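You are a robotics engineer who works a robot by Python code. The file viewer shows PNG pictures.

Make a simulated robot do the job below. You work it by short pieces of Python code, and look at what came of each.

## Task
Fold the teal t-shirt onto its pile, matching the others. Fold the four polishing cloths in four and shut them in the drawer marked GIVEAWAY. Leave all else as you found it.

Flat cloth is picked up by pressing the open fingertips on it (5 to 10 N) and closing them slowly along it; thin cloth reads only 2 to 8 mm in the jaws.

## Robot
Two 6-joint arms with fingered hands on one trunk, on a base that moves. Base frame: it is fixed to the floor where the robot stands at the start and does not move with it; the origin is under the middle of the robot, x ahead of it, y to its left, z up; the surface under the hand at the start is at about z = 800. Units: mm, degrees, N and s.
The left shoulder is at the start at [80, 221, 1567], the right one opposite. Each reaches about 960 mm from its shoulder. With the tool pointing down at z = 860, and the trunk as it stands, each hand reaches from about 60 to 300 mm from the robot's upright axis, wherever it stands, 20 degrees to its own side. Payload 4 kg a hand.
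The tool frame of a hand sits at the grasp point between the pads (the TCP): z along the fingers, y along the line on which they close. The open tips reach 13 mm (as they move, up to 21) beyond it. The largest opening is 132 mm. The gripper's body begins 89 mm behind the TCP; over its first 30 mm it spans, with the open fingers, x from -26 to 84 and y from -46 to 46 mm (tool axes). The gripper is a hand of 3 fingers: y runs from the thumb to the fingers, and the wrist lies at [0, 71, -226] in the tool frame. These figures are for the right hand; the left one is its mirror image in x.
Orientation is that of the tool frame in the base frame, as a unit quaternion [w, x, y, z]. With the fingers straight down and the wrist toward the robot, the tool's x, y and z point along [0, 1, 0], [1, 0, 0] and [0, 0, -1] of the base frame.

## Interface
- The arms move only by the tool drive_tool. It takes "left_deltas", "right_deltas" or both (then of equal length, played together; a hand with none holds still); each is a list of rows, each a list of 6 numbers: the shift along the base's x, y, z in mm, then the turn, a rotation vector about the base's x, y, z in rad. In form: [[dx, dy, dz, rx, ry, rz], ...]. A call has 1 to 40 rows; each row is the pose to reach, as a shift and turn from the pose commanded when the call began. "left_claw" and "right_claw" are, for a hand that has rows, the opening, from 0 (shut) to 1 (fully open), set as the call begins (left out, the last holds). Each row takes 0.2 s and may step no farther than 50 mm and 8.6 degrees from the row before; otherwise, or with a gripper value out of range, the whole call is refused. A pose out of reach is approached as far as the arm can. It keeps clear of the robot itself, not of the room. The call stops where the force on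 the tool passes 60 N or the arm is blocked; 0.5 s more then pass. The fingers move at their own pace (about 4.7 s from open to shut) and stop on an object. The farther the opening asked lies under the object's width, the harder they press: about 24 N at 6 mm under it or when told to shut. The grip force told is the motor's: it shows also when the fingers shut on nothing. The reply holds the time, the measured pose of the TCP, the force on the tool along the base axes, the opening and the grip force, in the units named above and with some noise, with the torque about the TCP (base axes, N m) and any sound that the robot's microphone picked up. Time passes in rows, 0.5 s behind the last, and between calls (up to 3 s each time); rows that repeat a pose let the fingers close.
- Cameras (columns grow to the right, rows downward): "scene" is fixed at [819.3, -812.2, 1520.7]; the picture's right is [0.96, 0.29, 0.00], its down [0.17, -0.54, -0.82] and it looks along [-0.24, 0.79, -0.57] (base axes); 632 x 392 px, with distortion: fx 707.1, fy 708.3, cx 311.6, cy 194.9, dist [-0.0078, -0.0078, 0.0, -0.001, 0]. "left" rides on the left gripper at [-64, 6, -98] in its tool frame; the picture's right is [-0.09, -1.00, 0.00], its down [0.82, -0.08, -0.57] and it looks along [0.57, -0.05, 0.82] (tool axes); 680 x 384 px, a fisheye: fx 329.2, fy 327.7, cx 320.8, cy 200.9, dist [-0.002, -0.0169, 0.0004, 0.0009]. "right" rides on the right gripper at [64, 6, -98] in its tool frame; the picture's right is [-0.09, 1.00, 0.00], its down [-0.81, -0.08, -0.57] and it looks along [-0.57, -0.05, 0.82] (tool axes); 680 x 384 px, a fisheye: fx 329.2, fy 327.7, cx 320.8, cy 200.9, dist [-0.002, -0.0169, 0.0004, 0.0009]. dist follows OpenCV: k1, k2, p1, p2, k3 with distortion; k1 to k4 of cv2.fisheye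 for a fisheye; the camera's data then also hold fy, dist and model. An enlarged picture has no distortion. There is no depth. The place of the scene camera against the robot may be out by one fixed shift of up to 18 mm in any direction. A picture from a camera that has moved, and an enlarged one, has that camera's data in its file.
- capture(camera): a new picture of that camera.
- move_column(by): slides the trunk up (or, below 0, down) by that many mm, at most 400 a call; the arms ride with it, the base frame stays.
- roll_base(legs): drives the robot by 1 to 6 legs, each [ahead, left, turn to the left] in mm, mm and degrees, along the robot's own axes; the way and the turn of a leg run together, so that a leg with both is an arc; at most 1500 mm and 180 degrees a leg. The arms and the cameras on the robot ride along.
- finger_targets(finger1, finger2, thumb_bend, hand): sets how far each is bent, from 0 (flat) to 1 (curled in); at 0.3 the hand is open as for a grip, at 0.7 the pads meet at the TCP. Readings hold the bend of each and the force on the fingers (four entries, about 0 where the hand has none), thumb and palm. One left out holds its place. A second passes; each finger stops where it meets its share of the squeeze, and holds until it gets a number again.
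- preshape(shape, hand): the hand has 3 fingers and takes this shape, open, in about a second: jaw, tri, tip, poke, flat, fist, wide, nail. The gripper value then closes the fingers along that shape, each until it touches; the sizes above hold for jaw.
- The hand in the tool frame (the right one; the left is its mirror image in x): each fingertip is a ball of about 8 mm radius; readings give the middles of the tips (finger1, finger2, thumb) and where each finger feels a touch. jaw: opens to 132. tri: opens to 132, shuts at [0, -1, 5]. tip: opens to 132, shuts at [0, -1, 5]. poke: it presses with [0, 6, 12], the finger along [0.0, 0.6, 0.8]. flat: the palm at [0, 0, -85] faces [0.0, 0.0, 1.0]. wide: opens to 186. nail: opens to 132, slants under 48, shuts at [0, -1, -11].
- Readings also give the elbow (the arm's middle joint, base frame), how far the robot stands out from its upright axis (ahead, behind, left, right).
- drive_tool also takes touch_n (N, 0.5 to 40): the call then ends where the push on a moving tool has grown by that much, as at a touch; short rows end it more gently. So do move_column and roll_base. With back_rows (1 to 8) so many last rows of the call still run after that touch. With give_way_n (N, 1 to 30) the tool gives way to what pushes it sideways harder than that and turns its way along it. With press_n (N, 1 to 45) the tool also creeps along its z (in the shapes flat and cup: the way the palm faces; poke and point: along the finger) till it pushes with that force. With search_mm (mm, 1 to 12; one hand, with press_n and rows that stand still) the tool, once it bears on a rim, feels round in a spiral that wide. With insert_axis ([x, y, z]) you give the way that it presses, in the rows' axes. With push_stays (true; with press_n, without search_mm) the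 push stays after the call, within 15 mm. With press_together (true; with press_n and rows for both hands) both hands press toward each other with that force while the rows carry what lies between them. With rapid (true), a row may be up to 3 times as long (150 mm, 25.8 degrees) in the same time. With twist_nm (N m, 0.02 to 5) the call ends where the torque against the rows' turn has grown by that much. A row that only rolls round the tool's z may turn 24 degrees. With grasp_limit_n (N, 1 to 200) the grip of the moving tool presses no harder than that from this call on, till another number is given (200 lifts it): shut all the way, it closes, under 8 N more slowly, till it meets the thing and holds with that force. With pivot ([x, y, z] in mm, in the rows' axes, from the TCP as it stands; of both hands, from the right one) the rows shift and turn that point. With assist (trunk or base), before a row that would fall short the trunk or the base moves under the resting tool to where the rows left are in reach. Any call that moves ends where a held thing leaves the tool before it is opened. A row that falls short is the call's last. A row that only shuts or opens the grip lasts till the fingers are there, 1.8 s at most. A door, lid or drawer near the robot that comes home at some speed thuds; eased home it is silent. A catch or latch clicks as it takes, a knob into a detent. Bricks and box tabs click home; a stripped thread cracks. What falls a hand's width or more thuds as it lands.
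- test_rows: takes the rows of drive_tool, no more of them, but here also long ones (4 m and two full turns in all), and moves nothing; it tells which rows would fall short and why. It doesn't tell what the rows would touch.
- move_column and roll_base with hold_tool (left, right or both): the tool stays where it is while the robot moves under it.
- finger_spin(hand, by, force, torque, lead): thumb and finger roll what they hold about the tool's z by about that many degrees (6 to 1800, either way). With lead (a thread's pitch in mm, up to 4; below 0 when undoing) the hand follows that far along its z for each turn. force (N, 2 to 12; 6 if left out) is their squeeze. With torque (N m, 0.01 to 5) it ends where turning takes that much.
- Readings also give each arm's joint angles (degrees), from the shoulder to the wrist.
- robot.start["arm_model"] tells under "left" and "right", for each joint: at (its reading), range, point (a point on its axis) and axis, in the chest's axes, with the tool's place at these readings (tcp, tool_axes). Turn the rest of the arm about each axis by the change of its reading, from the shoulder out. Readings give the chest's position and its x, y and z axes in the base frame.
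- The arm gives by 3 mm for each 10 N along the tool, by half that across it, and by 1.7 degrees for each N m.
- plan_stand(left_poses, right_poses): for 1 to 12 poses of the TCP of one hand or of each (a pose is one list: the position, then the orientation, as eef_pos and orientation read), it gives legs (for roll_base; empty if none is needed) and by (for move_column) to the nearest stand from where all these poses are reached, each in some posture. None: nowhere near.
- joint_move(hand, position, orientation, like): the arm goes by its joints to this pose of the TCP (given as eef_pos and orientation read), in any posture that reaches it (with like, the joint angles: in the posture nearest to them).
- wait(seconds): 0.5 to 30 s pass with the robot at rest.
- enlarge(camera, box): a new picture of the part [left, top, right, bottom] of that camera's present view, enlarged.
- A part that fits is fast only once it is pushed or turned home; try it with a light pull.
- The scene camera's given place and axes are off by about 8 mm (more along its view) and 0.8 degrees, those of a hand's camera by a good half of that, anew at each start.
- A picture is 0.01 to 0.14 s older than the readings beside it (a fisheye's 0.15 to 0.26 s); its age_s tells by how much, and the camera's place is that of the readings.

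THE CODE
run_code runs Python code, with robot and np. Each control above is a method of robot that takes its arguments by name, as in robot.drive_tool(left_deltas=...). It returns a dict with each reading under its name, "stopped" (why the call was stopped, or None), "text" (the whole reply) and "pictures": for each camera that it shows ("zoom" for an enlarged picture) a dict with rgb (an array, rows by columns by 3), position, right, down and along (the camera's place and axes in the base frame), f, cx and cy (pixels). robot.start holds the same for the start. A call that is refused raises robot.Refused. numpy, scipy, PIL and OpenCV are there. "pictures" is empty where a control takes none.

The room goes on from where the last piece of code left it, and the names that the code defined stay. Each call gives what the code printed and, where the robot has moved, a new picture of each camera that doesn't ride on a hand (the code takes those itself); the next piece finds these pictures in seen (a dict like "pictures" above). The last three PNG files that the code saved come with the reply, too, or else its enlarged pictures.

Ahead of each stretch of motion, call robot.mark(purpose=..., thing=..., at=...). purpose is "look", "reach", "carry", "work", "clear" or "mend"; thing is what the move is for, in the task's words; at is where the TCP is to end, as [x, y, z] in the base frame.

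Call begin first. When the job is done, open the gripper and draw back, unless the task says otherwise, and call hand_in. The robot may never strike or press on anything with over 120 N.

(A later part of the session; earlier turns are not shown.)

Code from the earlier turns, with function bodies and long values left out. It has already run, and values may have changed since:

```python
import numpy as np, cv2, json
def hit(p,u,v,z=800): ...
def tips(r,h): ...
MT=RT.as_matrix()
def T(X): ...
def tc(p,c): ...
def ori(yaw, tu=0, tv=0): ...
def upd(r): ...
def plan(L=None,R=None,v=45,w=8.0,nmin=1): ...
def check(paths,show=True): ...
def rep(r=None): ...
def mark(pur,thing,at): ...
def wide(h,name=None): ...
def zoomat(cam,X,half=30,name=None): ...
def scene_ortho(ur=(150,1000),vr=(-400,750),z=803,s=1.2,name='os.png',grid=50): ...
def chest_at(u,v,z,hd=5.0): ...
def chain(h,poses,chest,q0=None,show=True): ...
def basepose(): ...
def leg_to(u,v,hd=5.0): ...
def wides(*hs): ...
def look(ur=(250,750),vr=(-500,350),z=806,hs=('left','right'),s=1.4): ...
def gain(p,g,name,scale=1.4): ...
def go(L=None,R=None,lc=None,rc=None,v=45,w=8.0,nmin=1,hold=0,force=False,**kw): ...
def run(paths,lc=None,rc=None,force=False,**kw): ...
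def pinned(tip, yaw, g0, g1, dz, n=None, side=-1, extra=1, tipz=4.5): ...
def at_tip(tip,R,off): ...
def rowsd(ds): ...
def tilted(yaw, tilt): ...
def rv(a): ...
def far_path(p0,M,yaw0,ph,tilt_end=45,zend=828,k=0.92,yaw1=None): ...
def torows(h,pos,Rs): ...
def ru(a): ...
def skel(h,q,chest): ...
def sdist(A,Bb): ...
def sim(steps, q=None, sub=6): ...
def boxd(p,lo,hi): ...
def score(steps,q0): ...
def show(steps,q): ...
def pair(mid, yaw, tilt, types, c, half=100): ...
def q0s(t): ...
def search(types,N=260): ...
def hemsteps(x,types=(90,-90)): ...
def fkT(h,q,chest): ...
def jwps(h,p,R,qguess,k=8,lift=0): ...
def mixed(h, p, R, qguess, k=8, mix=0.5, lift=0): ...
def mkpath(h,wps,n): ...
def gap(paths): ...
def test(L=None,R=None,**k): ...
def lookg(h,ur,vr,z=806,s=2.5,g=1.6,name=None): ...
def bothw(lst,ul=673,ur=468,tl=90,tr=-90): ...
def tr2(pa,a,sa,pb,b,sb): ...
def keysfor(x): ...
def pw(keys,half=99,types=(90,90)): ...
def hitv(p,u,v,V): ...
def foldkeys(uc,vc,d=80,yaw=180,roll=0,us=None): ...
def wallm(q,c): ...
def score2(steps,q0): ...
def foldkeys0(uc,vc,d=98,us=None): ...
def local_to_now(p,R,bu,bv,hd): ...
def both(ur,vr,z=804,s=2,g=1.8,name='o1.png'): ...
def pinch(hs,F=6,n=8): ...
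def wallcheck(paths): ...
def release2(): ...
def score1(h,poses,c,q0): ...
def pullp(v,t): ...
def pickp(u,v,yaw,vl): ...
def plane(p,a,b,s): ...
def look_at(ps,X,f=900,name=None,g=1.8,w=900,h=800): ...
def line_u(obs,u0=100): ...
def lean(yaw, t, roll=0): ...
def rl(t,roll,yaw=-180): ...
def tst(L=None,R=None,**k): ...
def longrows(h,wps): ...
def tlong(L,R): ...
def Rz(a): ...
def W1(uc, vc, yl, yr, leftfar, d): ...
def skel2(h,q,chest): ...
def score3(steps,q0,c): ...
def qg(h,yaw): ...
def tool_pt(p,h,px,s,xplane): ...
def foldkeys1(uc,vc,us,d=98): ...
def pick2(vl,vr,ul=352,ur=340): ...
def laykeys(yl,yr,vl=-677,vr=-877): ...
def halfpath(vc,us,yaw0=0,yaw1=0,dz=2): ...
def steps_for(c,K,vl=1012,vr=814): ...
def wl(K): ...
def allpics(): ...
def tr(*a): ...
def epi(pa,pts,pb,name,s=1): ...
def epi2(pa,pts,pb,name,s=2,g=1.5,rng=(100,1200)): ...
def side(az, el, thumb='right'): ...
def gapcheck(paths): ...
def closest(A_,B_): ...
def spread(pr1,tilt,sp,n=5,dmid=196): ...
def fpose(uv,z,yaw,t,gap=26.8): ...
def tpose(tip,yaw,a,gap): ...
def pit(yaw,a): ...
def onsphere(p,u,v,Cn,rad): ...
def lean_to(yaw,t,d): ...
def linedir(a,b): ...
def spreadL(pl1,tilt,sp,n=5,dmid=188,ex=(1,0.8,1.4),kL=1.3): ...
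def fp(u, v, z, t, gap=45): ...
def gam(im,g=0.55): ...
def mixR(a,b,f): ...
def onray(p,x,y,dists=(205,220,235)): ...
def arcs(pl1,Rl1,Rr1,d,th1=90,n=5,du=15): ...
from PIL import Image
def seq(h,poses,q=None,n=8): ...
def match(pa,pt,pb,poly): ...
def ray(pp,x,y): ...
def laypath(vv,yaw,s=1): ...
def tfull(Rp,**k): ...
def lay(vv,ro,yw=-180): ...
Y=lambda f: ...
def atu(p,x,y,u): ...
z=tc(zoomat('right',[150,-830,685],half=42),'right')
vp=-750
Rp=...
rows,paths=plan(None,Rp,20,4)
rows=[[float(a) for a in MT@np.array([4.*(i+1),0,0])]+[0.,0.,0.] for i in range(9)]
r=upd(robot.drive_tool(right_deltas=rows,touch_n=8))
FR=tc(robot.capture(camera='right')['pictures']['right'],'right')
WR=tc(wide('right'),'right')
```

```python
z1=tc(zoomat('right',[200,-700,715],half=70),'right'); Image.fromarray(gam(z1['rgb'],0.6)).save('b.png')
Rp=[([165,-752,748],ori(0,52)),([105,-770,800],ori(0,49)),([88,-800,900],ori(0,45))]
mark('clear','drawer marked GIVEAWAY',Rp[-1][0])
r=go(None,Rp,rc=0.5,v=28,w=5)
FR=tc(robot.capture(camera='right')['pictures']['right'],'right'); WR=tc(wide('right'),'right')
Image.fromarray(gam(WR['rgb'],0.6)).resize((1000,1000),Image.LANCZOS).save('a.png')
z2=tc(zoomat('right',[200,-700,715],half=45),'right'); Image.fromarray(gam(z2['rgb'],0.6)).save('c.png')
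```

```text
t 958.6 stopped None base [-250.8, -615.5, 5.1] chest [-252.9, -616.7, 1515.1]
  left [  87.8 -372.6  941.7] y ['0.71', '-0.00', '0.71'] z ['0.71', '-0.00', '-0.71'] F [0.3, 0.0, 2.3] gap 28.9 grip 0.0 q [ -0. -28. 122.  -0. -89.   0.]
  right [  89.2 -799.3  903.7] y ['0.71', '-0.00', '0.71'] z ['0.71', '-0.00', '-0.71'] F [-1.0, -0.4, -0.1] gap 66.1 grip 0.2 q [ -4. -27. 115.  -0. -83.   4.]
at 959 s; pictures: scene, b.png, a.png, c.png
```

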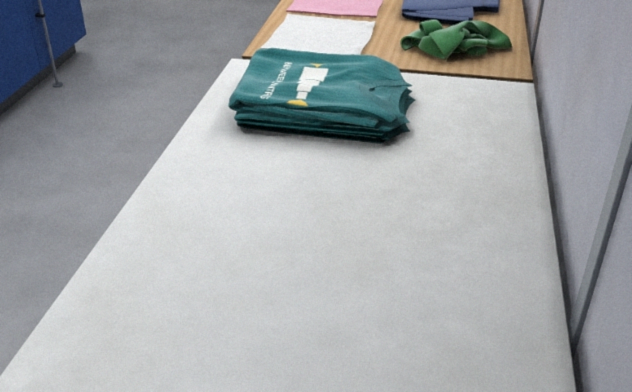

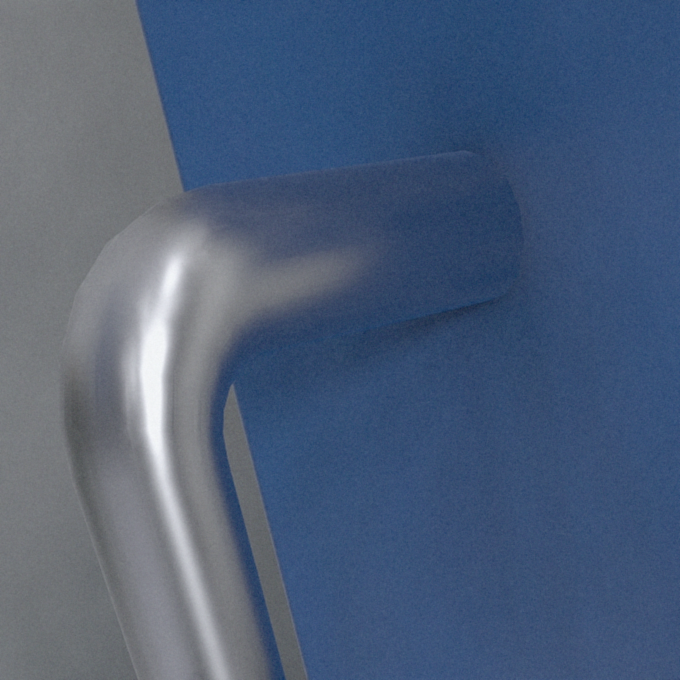

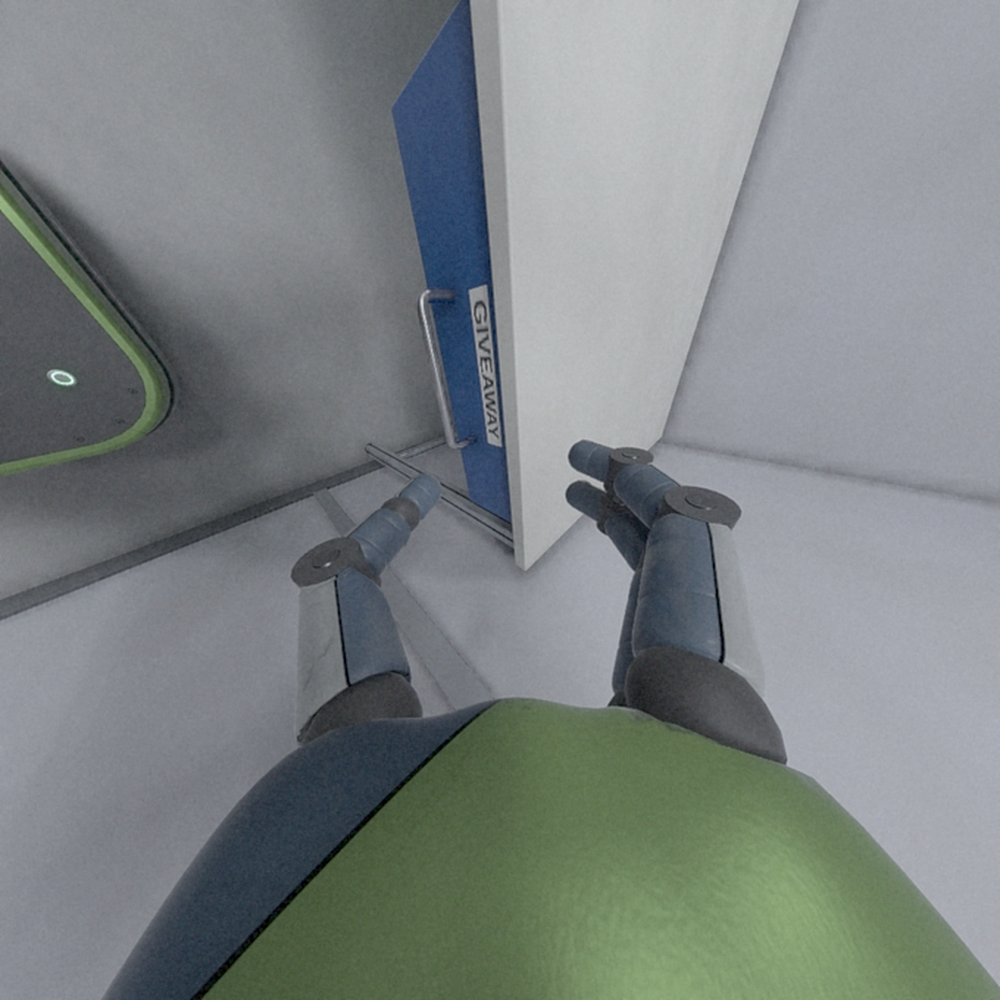

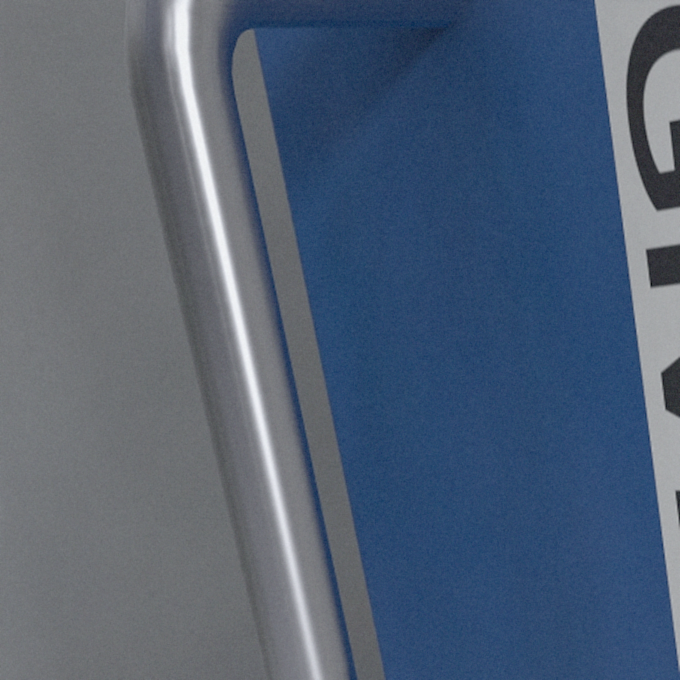

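```python
def uz(p,x,y):
    d=ray(p,x,y); o=p['position']; return o[[0,2]],d[[0,2]]
(o1,d1),(o2,d2)=uz(z1,180,600),uz(z2,240,330); t=np.linalg.solve(np.c_[d1,-d2],o2-o1); print('handle bar u,z',o1+t[0]*d1)
print('bar at z710',hit(z2,240,330,710).round(1),'table edge',hit(WR,511*.68,300*.68,800).round(1))
zs=robot.enlarge(camera='scene',box=[210,0,540,170])['pictures']['zoom']; Image.fromarray(gam(zs['rgb'],0.8)).resize((1264,778),Image.LANCZOS).save('a.png')
s0=robot.start['pictures']['scene']['rgb']; s1=robot.capture(camera='scene')['pictures']['scene']['rgb']
Image.fromarray(np.vstack([s0,s1])).resize((948,1176),Image.LANCZOS).save('b.png')
```

```text
handle bar u,z [ 87.4 866.9]
bar at z710 [ 181.2 -731.1  710. ] table edge [ 215.5 -711.9  800. ]
at 959 s; pictures: a.png, b.png
```

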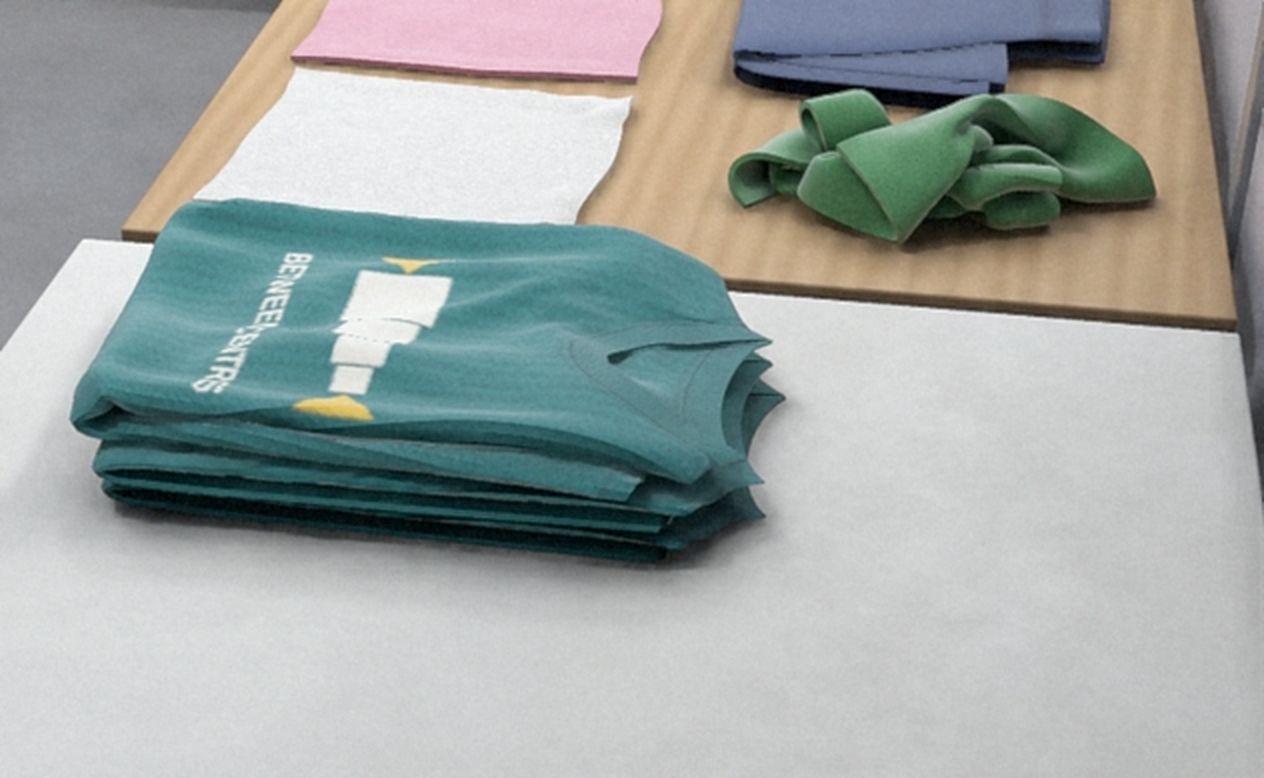

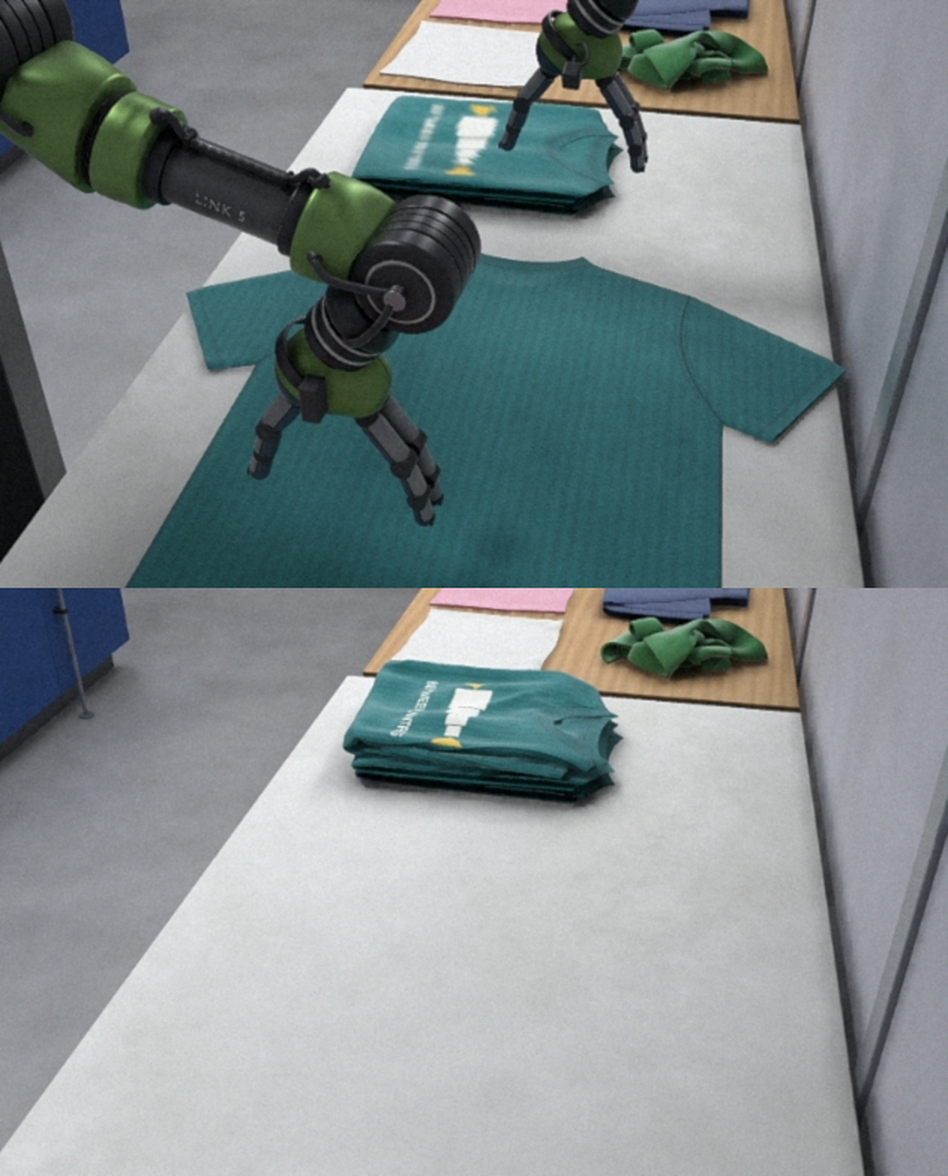

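Request:
hand_in()

```text
Handed in.
```

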